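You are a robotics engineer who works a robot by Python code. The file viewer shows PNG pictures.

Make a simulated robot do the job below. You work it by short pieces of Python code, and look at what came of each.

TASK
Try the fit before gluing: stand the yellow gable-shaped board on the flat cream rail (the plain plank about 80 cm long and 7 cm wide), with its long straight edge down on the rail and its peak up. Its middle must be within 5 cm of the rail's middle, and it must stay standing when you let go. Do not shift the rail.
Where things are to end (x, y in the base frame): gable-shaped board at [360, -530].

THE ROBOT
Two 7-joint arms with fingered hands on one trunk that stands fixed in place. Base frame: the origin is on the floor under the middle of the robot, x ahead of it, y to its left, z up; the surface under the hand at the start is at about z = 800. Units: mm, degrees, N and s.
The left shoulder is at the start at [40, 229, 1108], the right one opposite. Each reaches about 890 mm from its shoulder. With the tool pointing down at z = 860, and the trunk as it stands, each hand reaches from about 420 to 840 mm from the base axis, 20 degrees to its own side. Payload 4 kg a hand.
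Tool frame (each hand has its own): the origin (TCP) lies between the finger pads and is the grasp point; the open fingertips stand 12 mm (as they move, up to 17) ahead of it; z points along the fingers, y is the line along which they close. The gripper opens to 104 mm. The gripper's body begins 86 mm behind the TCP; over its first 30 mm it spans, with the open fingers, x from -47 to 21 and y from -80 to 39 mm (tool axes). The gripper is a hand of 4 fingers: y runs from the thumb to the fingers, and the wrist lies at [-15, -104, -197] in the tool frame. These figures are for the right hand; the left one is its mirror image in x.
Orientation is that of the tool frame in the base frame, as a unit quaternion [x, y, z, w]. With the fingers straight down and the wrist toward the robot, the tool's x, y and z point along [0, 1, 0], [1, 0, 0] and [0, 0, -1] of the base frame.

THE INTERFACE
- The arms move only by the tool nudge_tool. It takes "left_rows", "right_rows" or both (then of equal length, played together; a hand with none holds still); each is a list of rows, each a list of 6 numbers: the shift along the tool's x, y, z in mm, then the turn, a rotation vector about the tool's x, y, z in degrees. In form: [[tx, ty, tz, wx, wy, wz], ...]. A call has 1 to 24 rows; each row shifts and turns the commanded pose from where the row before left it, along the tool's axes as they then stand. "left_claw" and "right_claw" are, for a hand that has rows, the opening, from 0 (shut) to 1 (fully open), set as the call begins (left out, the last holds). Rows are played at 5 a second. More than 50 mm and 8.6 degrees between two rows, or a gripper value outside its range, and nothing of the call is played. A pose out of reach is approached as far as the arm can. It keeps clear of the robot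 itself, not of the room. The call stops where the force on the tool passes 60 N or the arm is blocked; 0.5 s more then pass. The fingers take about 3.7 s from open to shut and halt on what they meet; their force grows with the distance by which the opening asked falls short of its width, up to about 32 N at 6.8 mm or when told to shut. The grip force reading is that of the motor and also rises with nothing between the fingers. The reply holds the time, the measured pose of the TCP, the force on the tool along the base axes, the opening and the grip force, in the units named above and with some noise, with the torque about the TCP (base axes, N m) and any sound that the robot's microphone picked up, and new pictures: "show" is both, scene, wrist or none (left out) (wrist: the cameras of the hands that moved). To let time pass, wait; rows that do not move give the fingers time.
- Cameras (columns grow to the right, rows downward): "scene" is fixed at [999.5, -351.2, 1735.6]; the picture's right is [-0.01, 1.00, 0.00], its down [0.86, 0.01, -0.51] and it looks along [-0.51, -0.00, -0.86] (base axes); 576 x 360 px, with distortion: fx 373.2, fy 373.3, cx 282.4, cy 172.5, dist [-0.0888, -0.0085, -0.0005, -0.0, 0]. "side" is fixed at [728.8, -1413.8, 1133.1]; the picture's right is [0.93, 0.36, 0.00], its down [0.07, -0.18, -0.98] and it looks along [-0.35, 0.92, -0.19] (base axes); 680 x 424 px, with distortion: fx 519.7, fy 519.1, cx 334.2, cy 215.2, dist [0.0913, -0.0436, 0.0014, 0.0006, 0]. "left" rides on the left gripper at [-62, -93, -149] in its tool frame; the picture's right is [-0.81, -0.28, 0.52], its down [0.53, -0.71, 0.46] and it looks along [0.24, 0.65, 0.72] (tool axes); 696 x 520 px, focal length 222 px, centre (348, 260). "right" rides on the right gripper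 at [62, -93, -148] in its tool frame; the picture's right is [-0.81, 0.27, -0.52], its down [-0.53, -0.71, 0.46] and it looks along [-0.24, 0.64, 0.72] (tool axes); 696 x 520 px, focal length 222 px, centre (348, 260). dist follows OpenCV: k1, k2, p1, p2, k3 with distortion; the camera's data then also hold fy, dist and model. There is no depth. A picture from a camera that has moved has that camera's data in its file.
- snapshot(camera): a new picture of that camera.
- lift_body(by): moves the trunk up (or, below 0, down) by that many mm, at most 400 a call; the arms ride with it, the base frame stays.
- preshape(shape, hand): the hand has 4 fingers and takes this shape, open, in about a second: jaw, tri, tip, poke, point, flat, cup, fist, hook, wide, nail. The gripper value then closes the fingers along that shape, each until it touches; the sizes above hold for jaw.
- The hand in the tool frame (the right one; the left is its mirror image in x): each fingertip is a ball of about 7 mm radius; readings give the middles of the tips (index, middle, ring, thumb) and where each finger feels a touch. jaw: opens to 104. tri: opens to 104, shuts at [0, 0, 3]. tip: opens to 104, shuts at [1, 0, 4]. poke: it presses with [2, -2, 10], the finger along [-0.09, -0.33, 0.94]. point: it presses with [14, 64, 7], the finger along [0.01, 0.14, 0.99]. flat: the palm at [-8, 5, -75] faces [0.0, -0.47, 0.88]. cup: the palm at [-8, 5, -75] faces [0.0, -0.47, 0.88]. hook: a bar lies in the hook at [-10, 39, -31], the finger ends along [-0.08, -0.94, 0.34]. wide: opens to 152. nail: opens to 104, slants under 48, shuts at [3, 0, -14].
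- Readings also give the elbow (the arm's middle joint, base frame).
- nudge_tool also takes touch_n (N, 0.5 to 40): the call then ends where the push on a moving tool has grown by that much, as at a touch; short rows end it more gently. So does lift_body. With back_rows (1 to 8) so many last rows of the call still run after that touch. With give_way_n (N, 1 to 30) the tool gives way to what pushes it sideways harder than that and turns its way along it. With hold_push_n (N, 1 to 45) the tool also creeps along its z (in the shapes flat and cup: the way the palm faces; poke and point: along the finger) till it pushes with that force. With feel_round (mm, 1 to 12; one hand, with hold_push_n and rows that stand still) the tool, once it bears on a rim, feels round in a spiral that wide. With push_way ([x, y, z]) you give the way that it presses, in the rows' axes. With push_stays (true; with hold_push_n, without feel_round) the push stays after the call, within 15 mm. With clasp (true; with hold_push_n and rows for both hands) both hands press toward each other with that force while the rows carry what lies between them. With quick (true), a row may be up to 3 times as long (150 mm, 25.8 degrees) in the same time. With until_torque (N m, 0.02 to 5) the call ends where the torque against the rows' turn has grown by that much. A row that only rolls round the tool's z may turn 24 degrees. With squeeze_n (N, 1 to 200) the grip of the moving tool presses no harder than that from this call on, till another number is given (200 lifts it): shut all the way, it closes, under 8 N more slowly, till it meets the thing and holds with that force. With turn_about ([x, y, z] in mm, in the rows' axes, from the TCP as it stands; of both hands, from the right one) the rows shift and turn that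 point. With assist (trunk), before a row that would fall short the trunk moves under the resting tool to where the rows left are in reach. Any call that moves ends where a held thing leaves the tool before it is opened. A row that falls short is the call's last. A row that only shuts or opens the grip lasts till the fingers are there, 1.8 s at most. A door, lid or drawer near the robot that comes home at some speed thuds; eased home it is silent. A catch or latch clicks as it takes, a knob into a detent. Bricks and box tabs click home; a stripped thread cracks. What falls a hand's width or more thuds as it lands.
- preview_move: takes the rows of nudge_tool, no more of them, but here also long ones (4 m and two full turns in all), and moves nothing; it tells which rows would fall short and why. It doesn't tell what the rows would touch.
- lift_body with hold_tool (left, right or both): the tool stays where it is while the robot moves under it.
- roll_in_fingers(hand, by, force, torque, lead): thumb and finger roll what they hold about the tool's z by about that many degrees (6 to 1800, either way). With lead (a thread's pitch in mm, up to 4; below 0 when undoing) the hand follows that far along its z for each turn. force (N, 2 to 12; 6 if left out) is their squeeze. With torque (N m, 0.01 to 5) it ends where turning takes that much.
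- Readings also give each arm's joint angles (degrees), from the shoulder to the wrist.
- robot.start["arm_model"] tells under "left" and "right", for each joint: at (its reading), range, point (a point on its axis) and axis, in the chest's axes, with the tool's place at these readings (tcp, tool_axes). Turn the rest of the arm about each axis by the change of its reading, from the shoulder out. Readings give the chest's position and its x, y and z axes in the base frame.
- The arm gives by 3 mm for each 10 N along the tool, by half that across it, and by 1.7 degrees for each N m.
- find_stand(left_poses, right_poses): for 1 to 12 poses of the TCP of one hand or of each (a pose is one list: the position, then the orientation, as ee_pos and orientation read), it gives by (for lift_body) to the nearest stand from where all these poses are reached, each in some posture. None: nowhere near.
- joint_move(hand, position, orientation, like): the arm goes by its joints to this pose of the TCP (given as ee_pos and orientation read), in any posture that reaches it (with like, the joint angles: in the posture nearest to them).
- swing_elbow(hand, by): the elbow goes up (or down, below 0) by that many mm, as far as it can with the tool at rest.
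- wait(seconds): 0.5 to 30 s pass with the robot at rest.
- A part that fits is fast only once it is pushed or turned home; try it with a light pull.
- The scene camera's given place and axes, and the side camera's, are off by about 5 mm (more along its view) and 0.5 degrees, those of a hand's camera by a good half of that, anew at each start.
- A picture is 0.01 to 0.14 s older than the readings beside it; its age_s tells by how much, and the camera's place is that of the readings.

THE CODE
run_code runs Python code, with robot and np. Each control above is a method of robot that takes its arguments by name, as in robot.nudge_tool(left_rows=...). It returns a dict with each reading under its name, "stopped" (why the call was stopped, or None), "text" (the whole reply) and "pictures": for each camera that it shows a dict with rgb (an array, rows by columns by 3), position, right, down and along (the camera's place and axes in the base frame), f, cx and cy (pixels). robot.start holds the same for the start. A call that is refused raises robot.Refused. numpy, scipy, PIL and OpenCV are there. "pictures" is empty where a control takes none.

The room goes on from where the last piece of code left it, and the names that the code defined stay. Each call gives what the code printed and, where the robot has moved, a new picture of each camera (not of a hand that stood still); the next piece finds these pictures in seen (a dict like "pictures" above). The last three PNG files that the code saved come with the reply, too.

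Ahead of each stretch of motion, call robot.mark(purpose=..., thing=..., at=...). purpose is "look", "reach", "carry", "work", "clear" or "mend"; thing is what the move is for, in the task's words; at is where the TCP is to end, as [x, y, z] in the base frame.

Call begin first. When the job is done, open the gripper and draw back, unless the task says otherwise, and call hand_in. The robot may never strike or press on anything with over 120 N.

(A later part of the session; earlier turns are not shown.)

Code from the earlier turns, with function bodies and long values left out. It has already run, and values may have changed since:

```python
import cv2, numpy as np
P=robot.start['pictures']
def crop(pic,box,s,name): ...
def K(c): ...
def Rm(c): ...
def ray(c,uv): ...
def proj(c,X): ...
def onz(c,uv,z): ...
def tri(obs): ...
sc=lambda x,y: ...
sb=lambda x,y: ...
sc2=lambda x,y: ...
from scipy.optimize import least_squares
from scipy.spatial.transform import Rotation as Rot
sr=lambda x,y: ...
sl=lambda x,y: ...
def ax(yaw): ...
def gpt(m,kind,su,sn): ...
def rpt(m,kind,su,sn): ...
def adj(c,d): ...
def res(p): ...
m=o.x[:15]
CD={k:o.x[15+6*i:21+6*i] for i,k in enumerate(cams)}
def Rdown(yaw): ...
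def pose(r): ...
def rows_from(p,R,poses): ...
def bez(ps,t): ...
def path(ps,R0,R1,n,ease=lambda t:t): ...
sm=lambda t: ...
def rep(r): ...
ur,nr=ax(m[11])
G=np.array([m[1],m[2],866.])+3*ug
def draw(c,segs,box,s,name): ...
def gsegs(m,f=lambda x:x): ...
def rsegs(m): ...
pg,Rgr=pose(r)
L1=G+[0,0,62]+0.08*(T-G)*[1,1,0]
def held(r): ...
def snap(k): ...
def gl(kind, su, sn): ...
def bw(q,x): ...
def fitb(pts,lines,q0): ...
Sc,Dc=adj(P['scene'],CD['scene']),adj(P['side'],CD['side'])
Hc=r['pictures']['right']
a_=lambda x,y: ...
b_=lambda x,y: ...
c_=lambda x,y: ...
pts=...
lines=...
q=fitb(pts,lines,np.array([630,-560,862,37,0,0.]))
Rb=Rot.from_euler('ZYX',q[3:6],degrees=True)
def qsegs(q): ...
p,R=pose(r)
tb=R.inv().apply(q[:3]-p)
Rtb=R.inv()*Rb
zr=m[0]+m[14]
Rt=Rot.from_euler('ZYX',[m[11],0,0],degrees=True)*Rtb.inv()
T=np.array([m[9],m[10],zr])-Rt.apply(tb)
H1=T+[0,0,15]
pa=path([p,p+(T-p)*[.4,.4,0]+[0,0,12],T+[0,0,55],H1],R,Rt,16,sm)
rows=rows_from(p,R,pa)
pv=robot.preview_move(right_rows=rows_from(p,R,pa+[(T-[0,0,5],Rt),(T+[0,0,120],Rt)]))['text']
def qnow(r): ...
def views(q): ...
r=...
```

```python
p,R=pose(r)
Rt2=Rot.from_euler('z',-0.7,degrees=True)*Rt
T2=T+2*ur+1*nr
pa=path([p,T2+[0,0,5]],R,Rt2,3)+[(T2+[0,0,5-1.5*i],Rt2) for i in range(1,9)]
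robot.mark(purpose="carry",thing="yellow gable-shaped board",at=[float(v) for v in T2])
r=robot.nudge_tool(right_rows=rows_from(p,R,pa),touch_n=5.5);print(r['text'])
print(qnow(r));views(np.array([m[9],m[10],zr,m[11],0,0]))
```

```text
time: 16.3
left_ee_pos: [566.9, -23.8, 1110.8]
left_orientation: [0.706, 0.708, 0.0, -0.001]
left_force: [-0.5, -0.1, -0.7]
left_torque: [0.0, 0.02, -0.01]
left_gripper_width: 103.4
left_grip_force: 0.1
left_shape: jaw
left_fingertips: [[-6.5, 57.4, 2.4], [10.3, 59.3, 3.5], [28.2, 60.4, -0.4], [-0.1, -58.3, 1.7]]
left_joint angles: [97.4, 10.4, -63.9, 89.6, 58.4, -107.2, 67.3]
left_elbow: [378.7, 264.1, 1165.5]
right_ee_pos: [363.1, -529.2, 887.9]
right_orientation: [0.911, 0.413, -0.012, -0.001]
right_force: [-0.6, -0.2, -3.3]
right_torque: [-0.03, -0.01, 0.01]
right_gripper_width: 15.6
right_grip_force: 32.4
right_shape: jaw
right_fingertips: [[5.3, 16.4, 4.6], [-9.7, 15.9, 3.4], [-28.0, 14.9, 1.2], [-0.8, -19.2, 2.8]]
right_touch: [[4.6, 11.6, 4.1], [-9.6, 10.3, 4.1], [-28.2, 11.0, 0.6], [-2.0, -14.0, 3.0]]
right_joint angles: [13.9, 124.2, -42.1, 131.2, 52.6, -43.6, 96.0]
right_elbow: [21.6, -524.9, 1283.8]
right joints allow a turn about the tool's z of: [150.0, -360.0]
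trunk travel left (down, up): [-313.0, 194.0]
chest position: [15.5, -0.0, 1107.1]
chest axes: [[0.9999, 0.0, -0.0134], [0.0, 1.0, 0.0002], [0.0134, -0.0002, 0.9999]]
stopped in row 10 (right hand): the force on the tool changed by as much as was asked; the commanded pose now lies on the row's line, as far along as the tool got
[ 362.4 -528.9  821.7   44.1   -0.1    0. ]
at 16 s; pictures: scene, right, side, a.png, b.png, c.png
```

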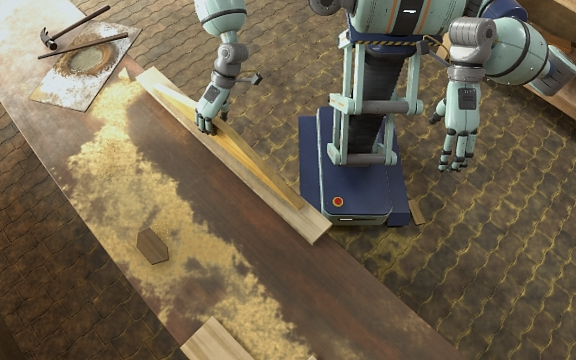

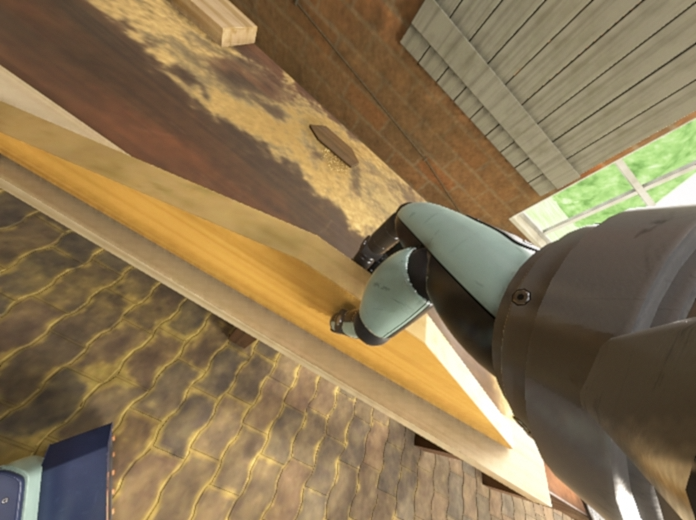

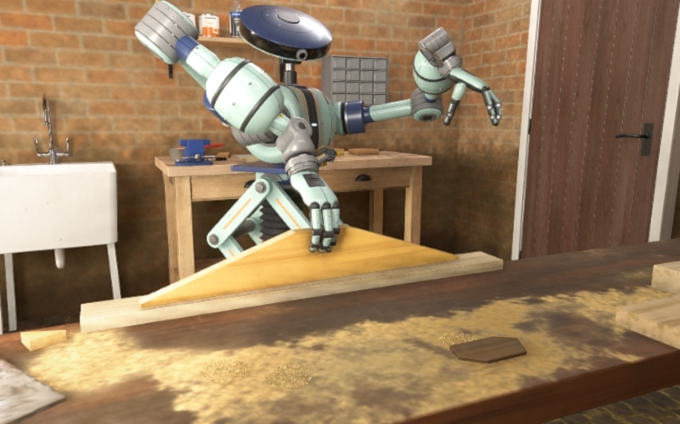

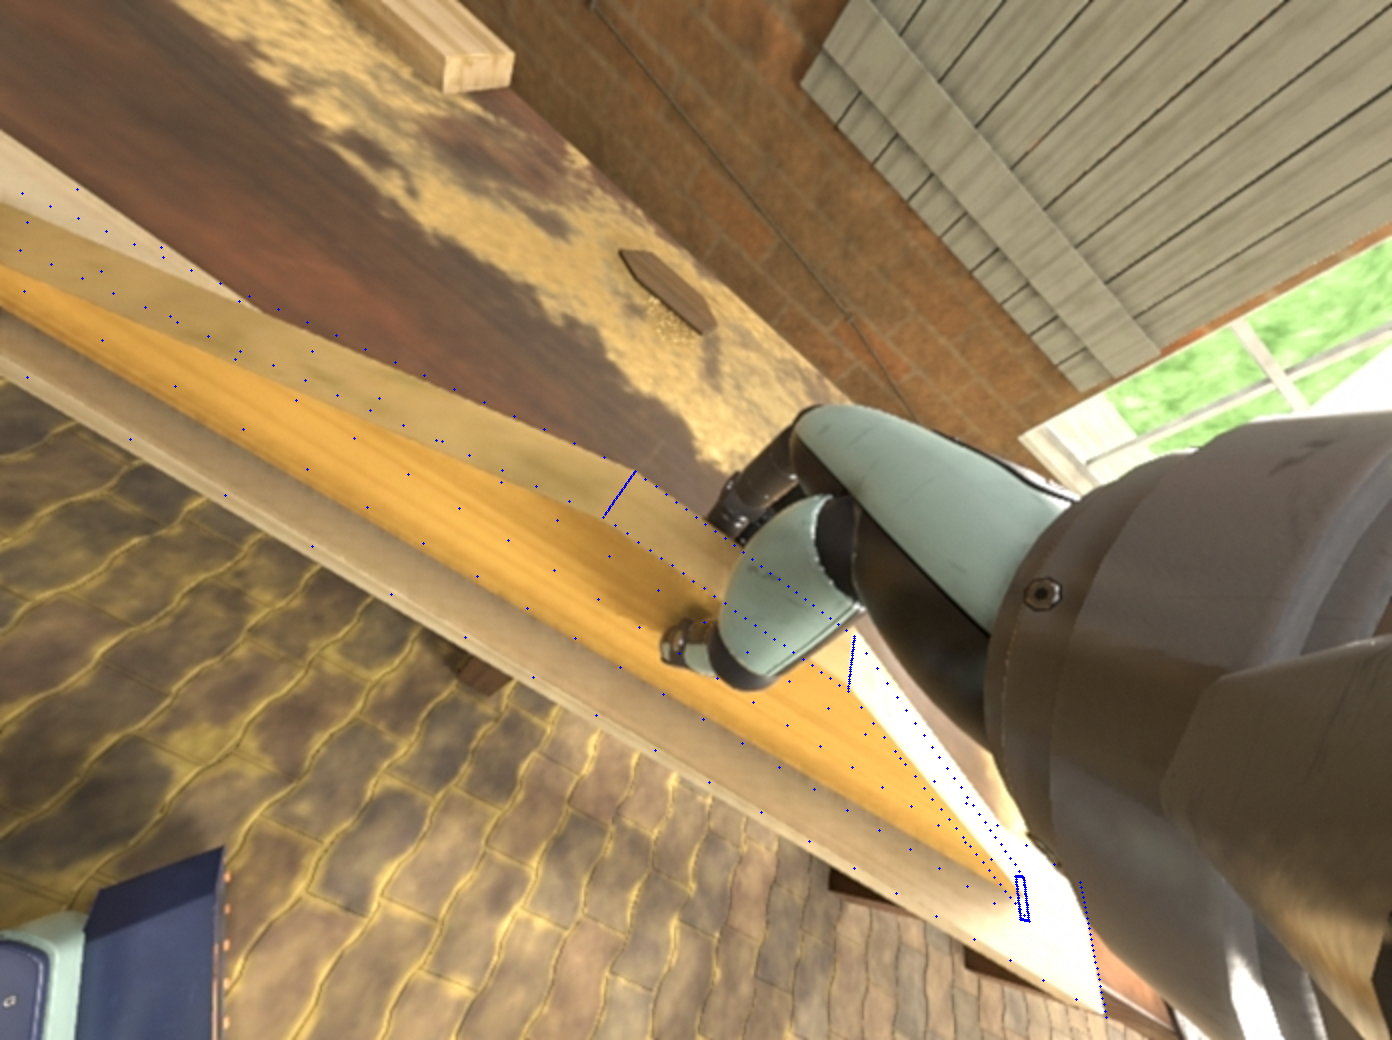

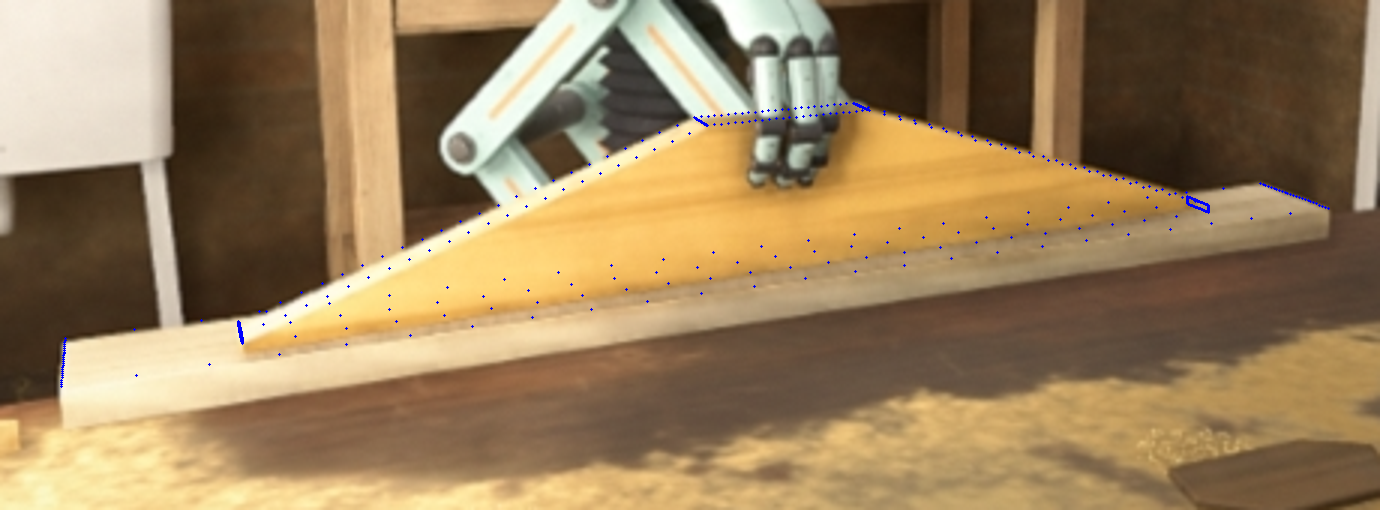

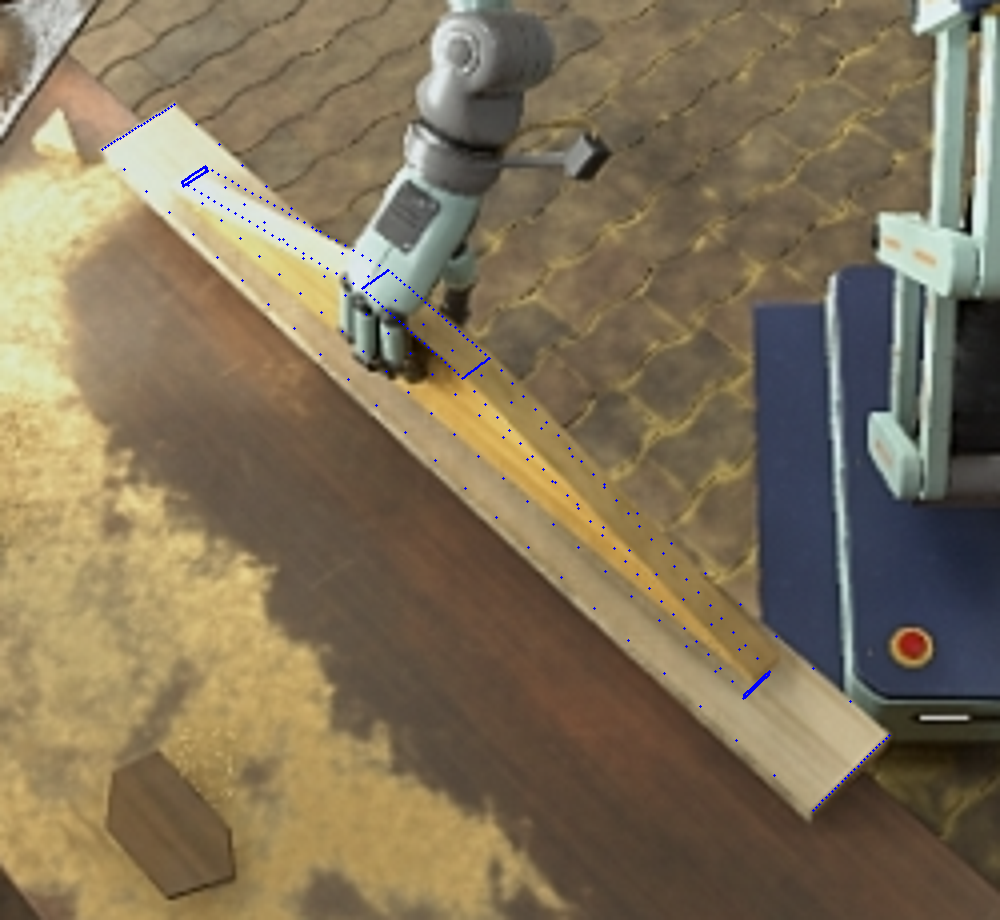

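```python
r=robot.nudge_tool(right_rows=[[0,0,0.9,0,0,0]]);rep(r)
p,R=pose(r)
E=p+[0,0,125]
robot.mark(purpose="clear",thing="yellow gable-shaped board",at=[float(v) for v in E])
r=robot.nudge_tool(right_rows=[[0]*6],right_claw=0.65);rep(r)
views(np.array([m[9],m[10],zr,m[11],0,0]))
```

```text
{'stopped': None, 'time': 16.7, 'right_ee_pos': [363.2, -529.3, 887.8], 'right_orientation': [0.911, 0.413, -0.011, 0.0], 'right_force': [-0.9, 0.5, -0.8], 'right_torque': [0.02, 0.0, 0.01], 'right_gripper_width': 15.6, 'right_grip_force': 32.3, 'right_shape': 'jaw', 'right_fingertips': [[5.3, 16.4, 4.6], [-10.4, 15.1, 4.1], [-28.0, 14.9, 1.2], [-0.8, -19.2, 2.8]], 'right_touch': [[4.4, 11.7, 3.9], [-9.6, 11.4, 4.2], [-27.7, 11.3, 0.9], [-1.1, -15.2, 3.2]], 'right_joint angles': [13.9, 124.1, -42.1, 131.2, 52.5, -43.6, 96.0], 'right_elbow': [21.6, -524.9, 1283.8], "right joints allow a turn about the tool's z of": [150.0, -360.0]}
{'stopped': None, 'time': 20.1, 'right_ee_pos': [363.6, -528.6, 886.9], 'right_orientation': [0.911, 0.413, -0.012, -0.001], 'right_force': [0.2, 0.3, 0.6], 'right_mean force': [0.07, -0.06, -0.31], 'right_torque': [-0.01, -0.02, 0.02], 'right_gripper_width': 67.1, 'right_grip_force': 0.0, 'right_shape': 'jaw', 'right_fingertips': [[6.3, 41.4, 4.6], [-10.5, 40.7, 4.3], [-27.0, 40.7, 0.5], [-0.1, -41.7, 2.8]], 'right_joint angles': [13.9, 124.0, -42.4, 131.1, 52.2, -43.5, 96.1], 'right_elbow': [18.4, -524.8, 1282.6], "right joints allow a turn about the tool's z of": [150.0, -360.0]}
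at 20 s; pictures: scene, right, side, a.png, b.png, c.png
```

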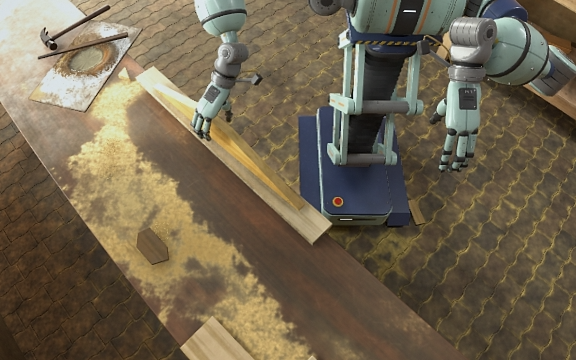

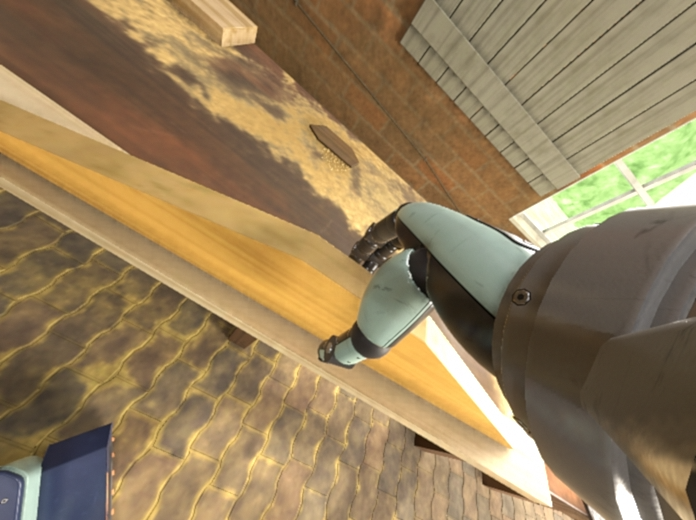

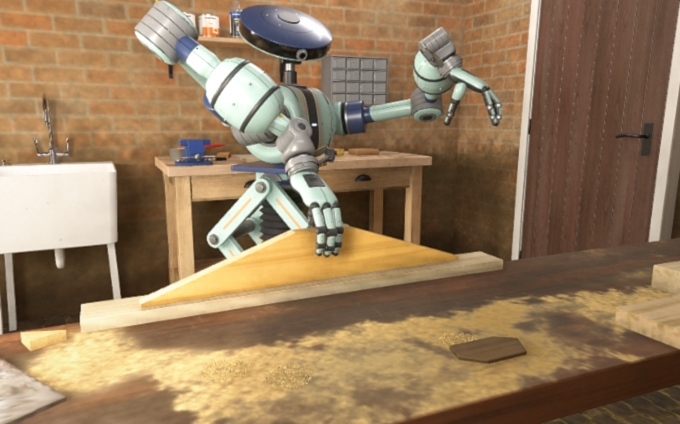

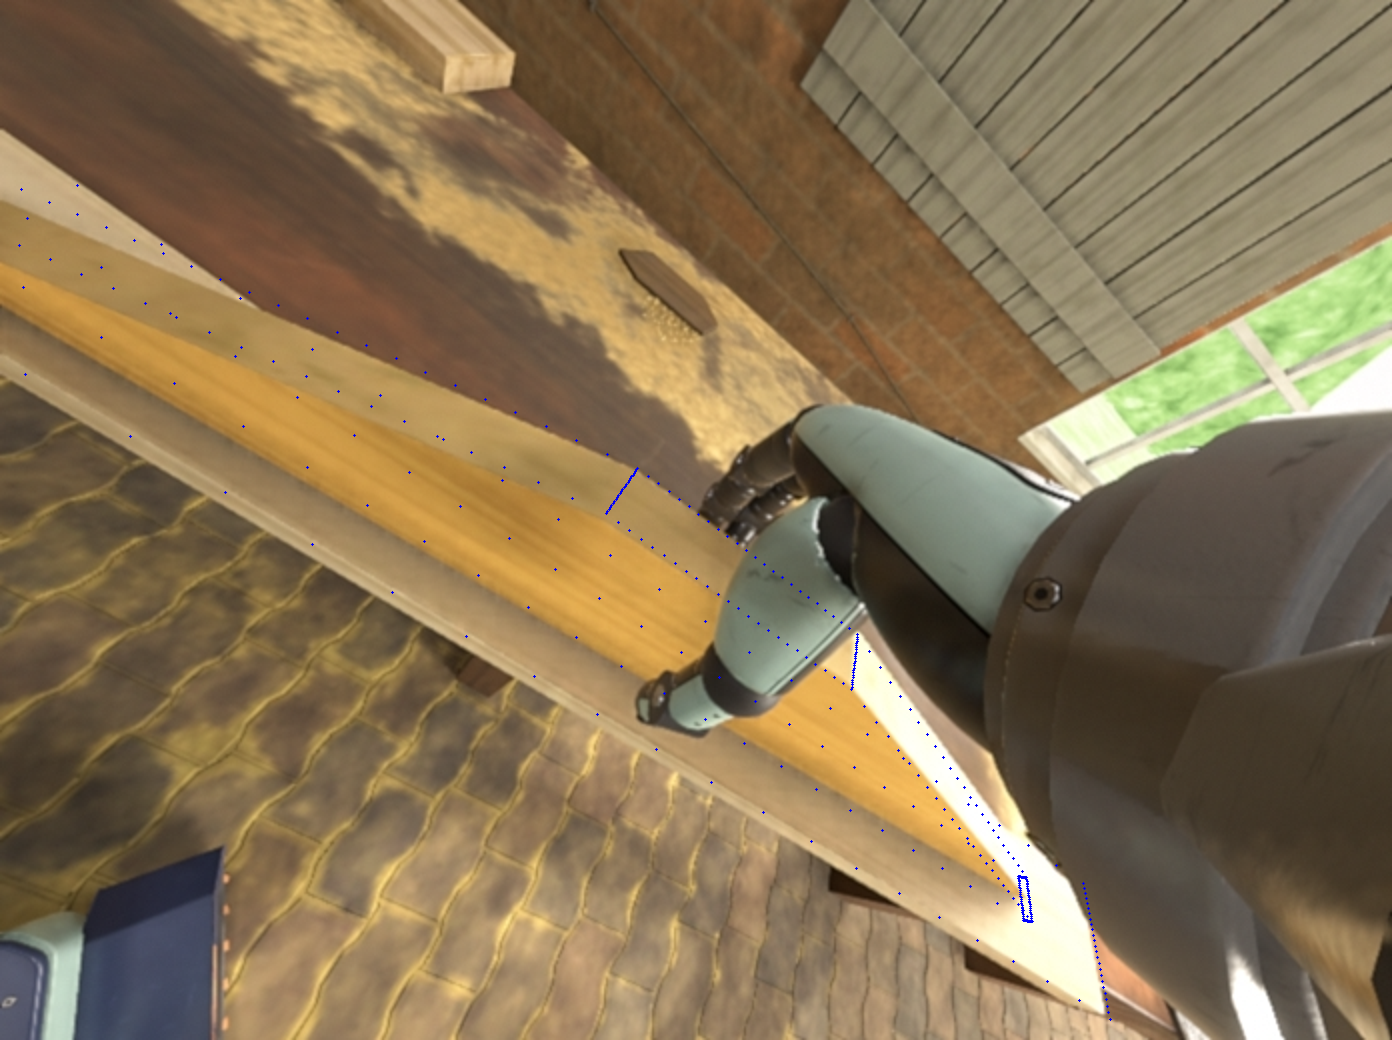

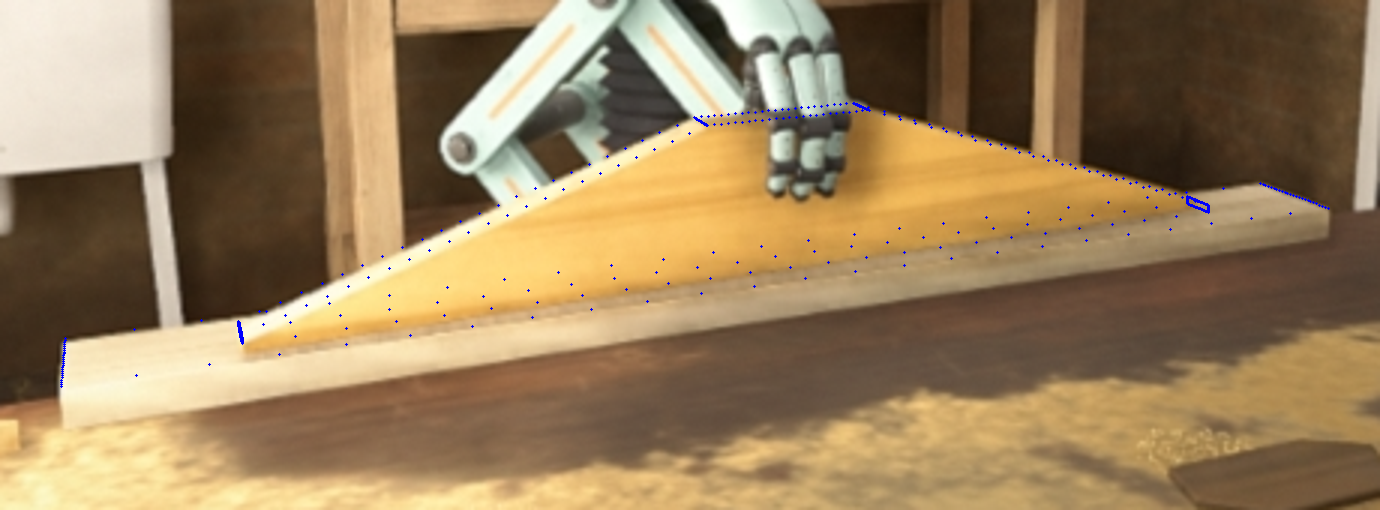

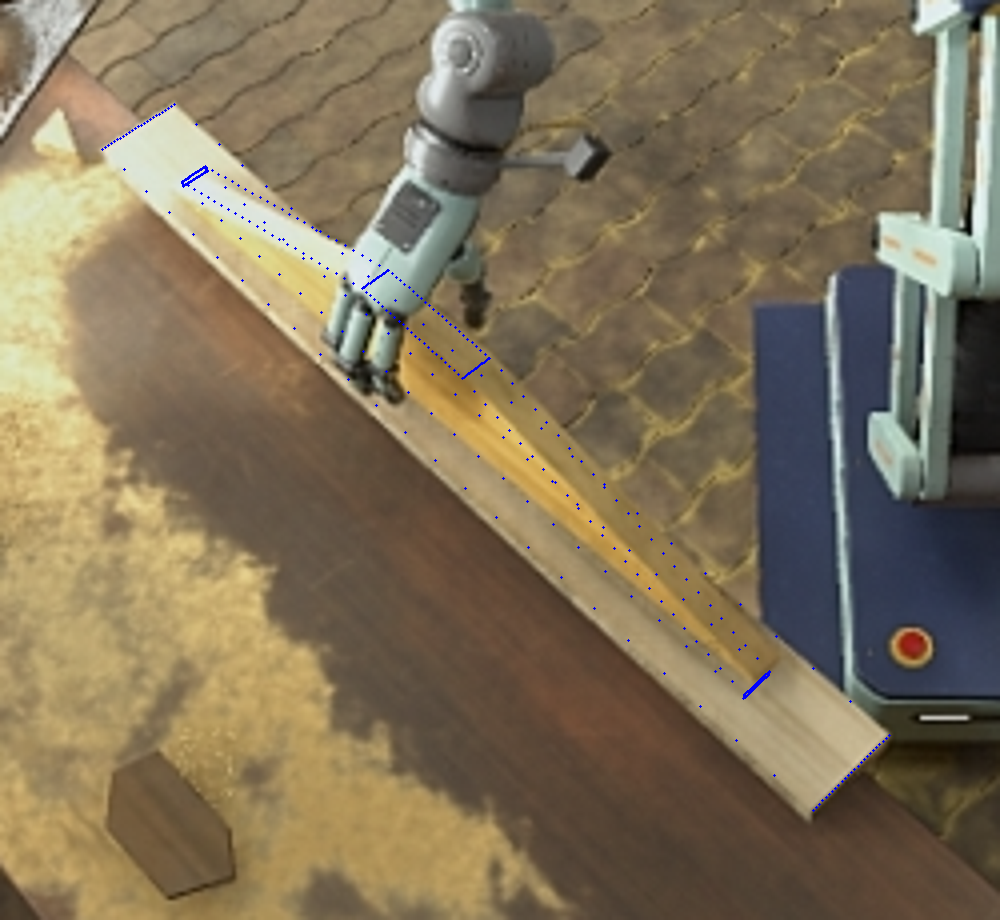

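```python
p,R=pose(r)
E=p+[0,0,145]
rows=rows_from(p,R,path([p,E],R,R,7,sm))
pv=robot.preview_move(right_rows=rows)['text'];print(pv)
if 'every row is in reach' in pv:
    robot.mark(purpose="clear",thing="yellow gable-shaped board",at=[float(v) for v in E])
    r=robot.nudge_tool(right_rows=rows,right_claw=1);rep(r)
    views(np.array([m[9],m[10],zr,m[11],0,0]))
```

```text
every row is in reach
right fingertips at the last pose, as now bent (base frame): [[398.0, -552.0, 1026.0], [387.0, -564.0, 1027.0], [377.0, -576.0, 1031.0], [332.0, -502.0, 1028.0]]
{'stopped': None, 'time': 22.0, 'right_ee_pos': [364.5, -530.5, 1032.2], 'right_orientation': [0.911, 0.413, -0.011, 0.0], 'right_force': [-0.2, -0.3, -0.3], 'right_torque': [0.01, -0.02, 0.01], 'right_gripper_width': 96.8, 'right_grip_force': 0.1, 'right_shape': 'jaw', 'right_fingertips': [[5.7, 58.8, 3.0], [-10.9, 59.1, 4.5], [-29.1, 58.7, -0.5], [-0.1, -58.5, 2.1]], 'right_joint angles': [26.4, 134.8, -32.2, 126.6, 87.6, -49.9, 67.5], 'right_elbow': [-40.2, -484.0, 1325.4], "right joints allow a turn about the tool's z of": [150.0, -130.0]}
at 23 s; pictures: scene, right, side, a.png, b.png, c.png
```

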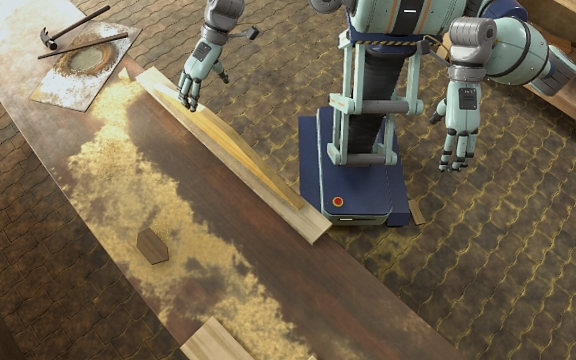

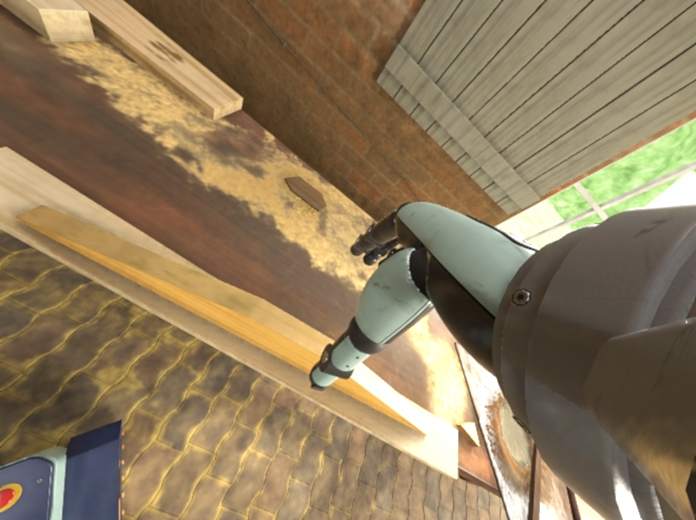

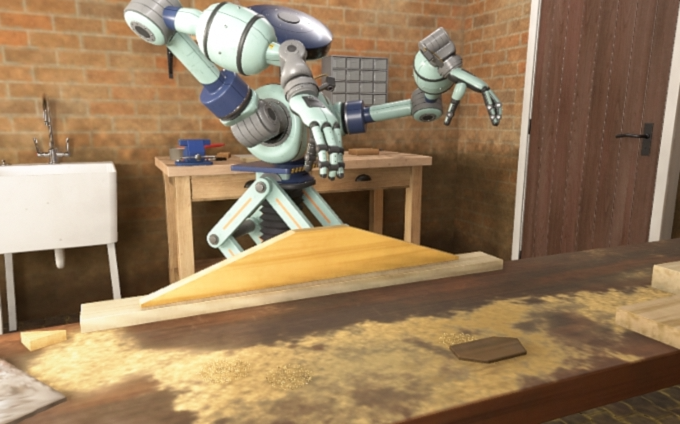

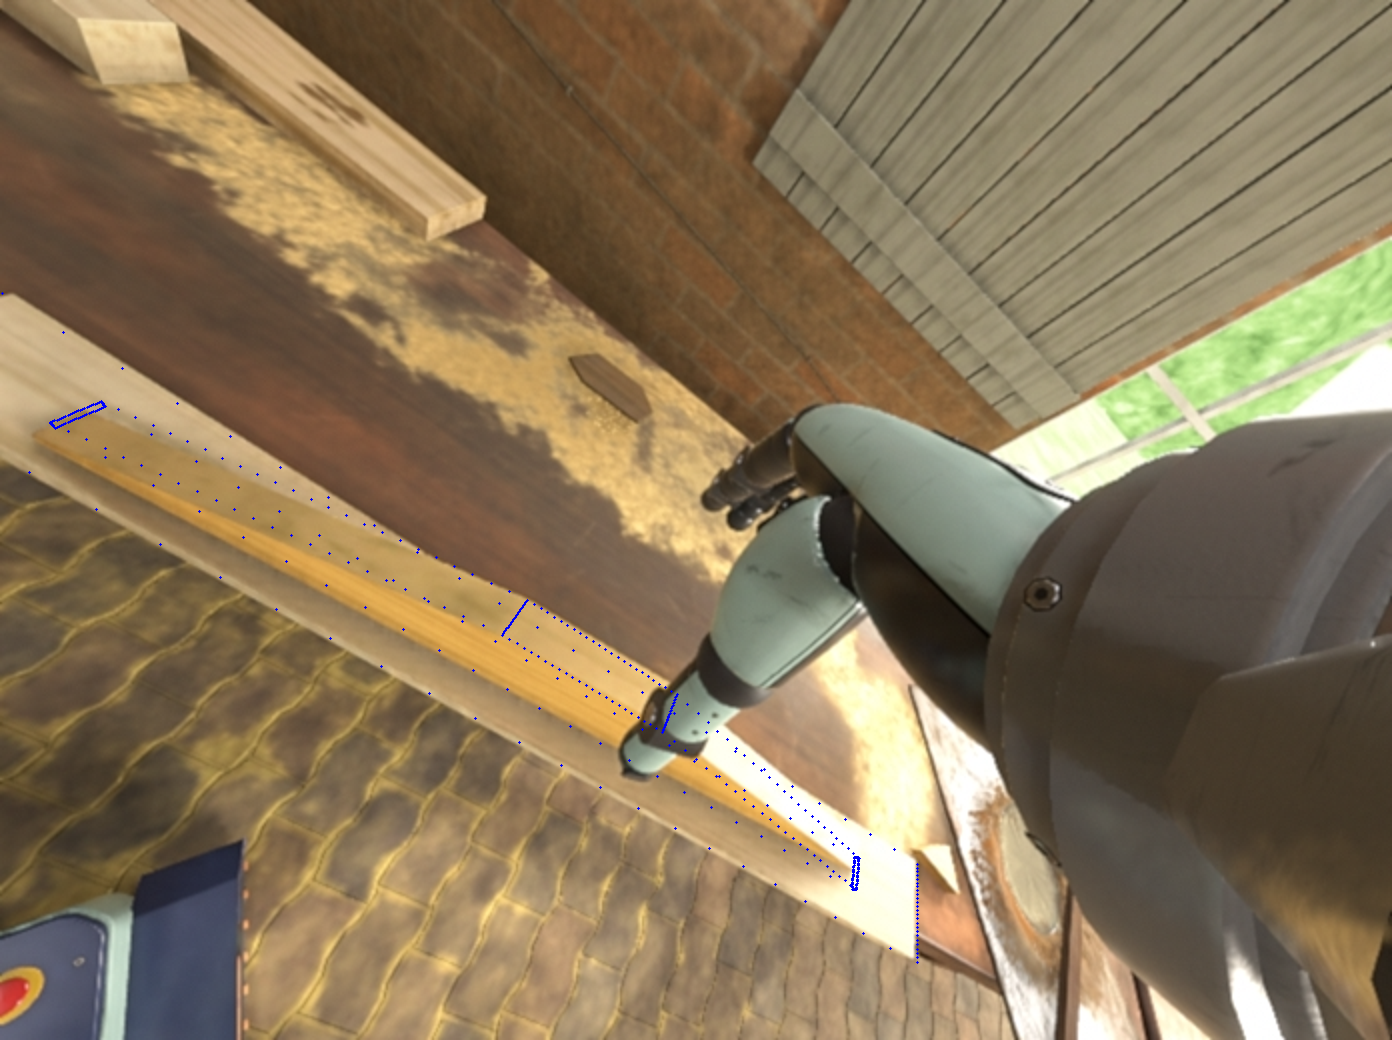

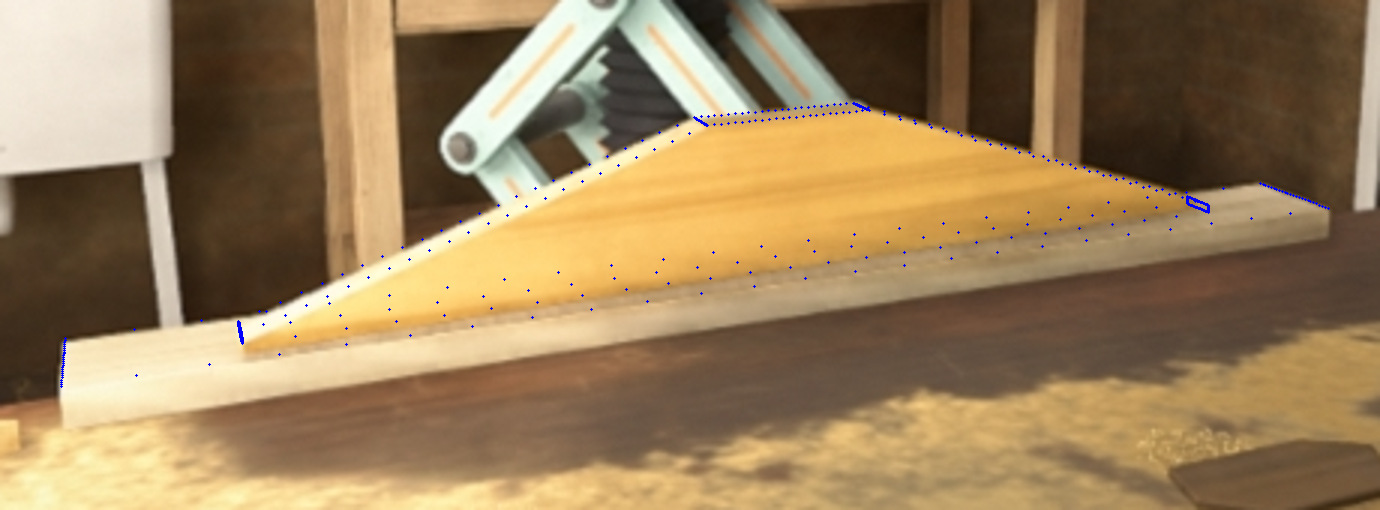

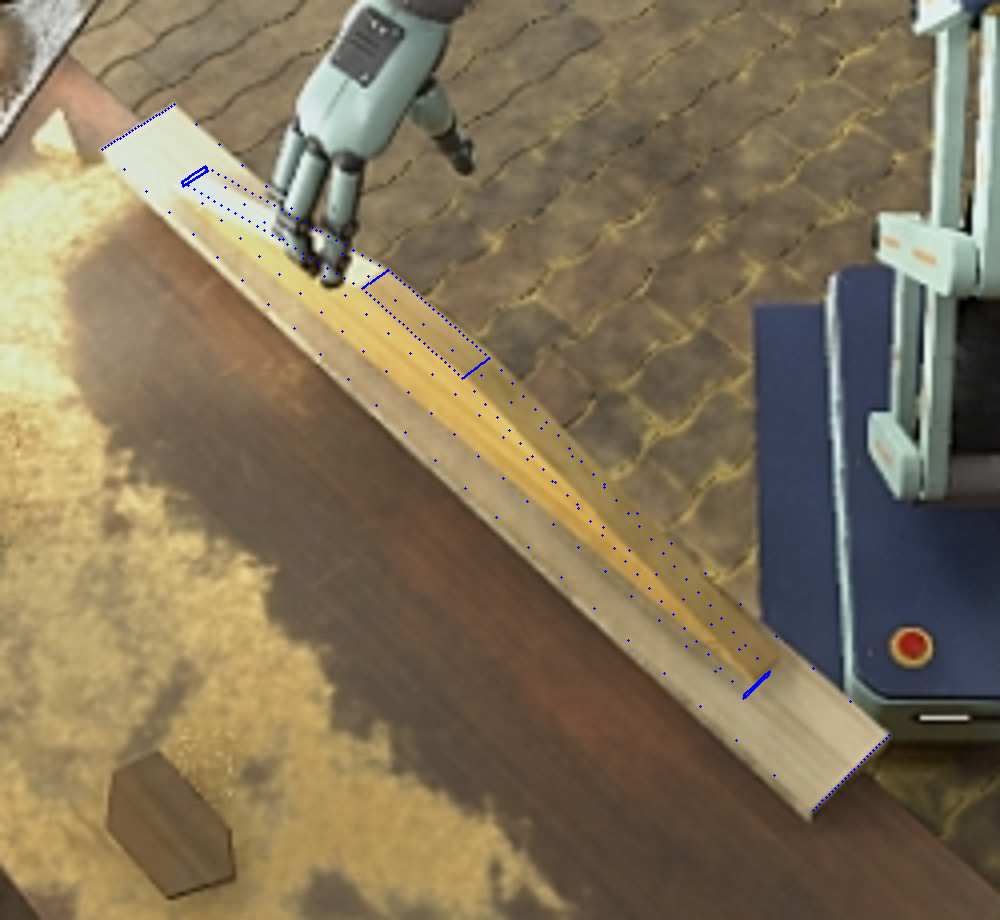

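Request:
hand_in()

```text
Handed in.
```

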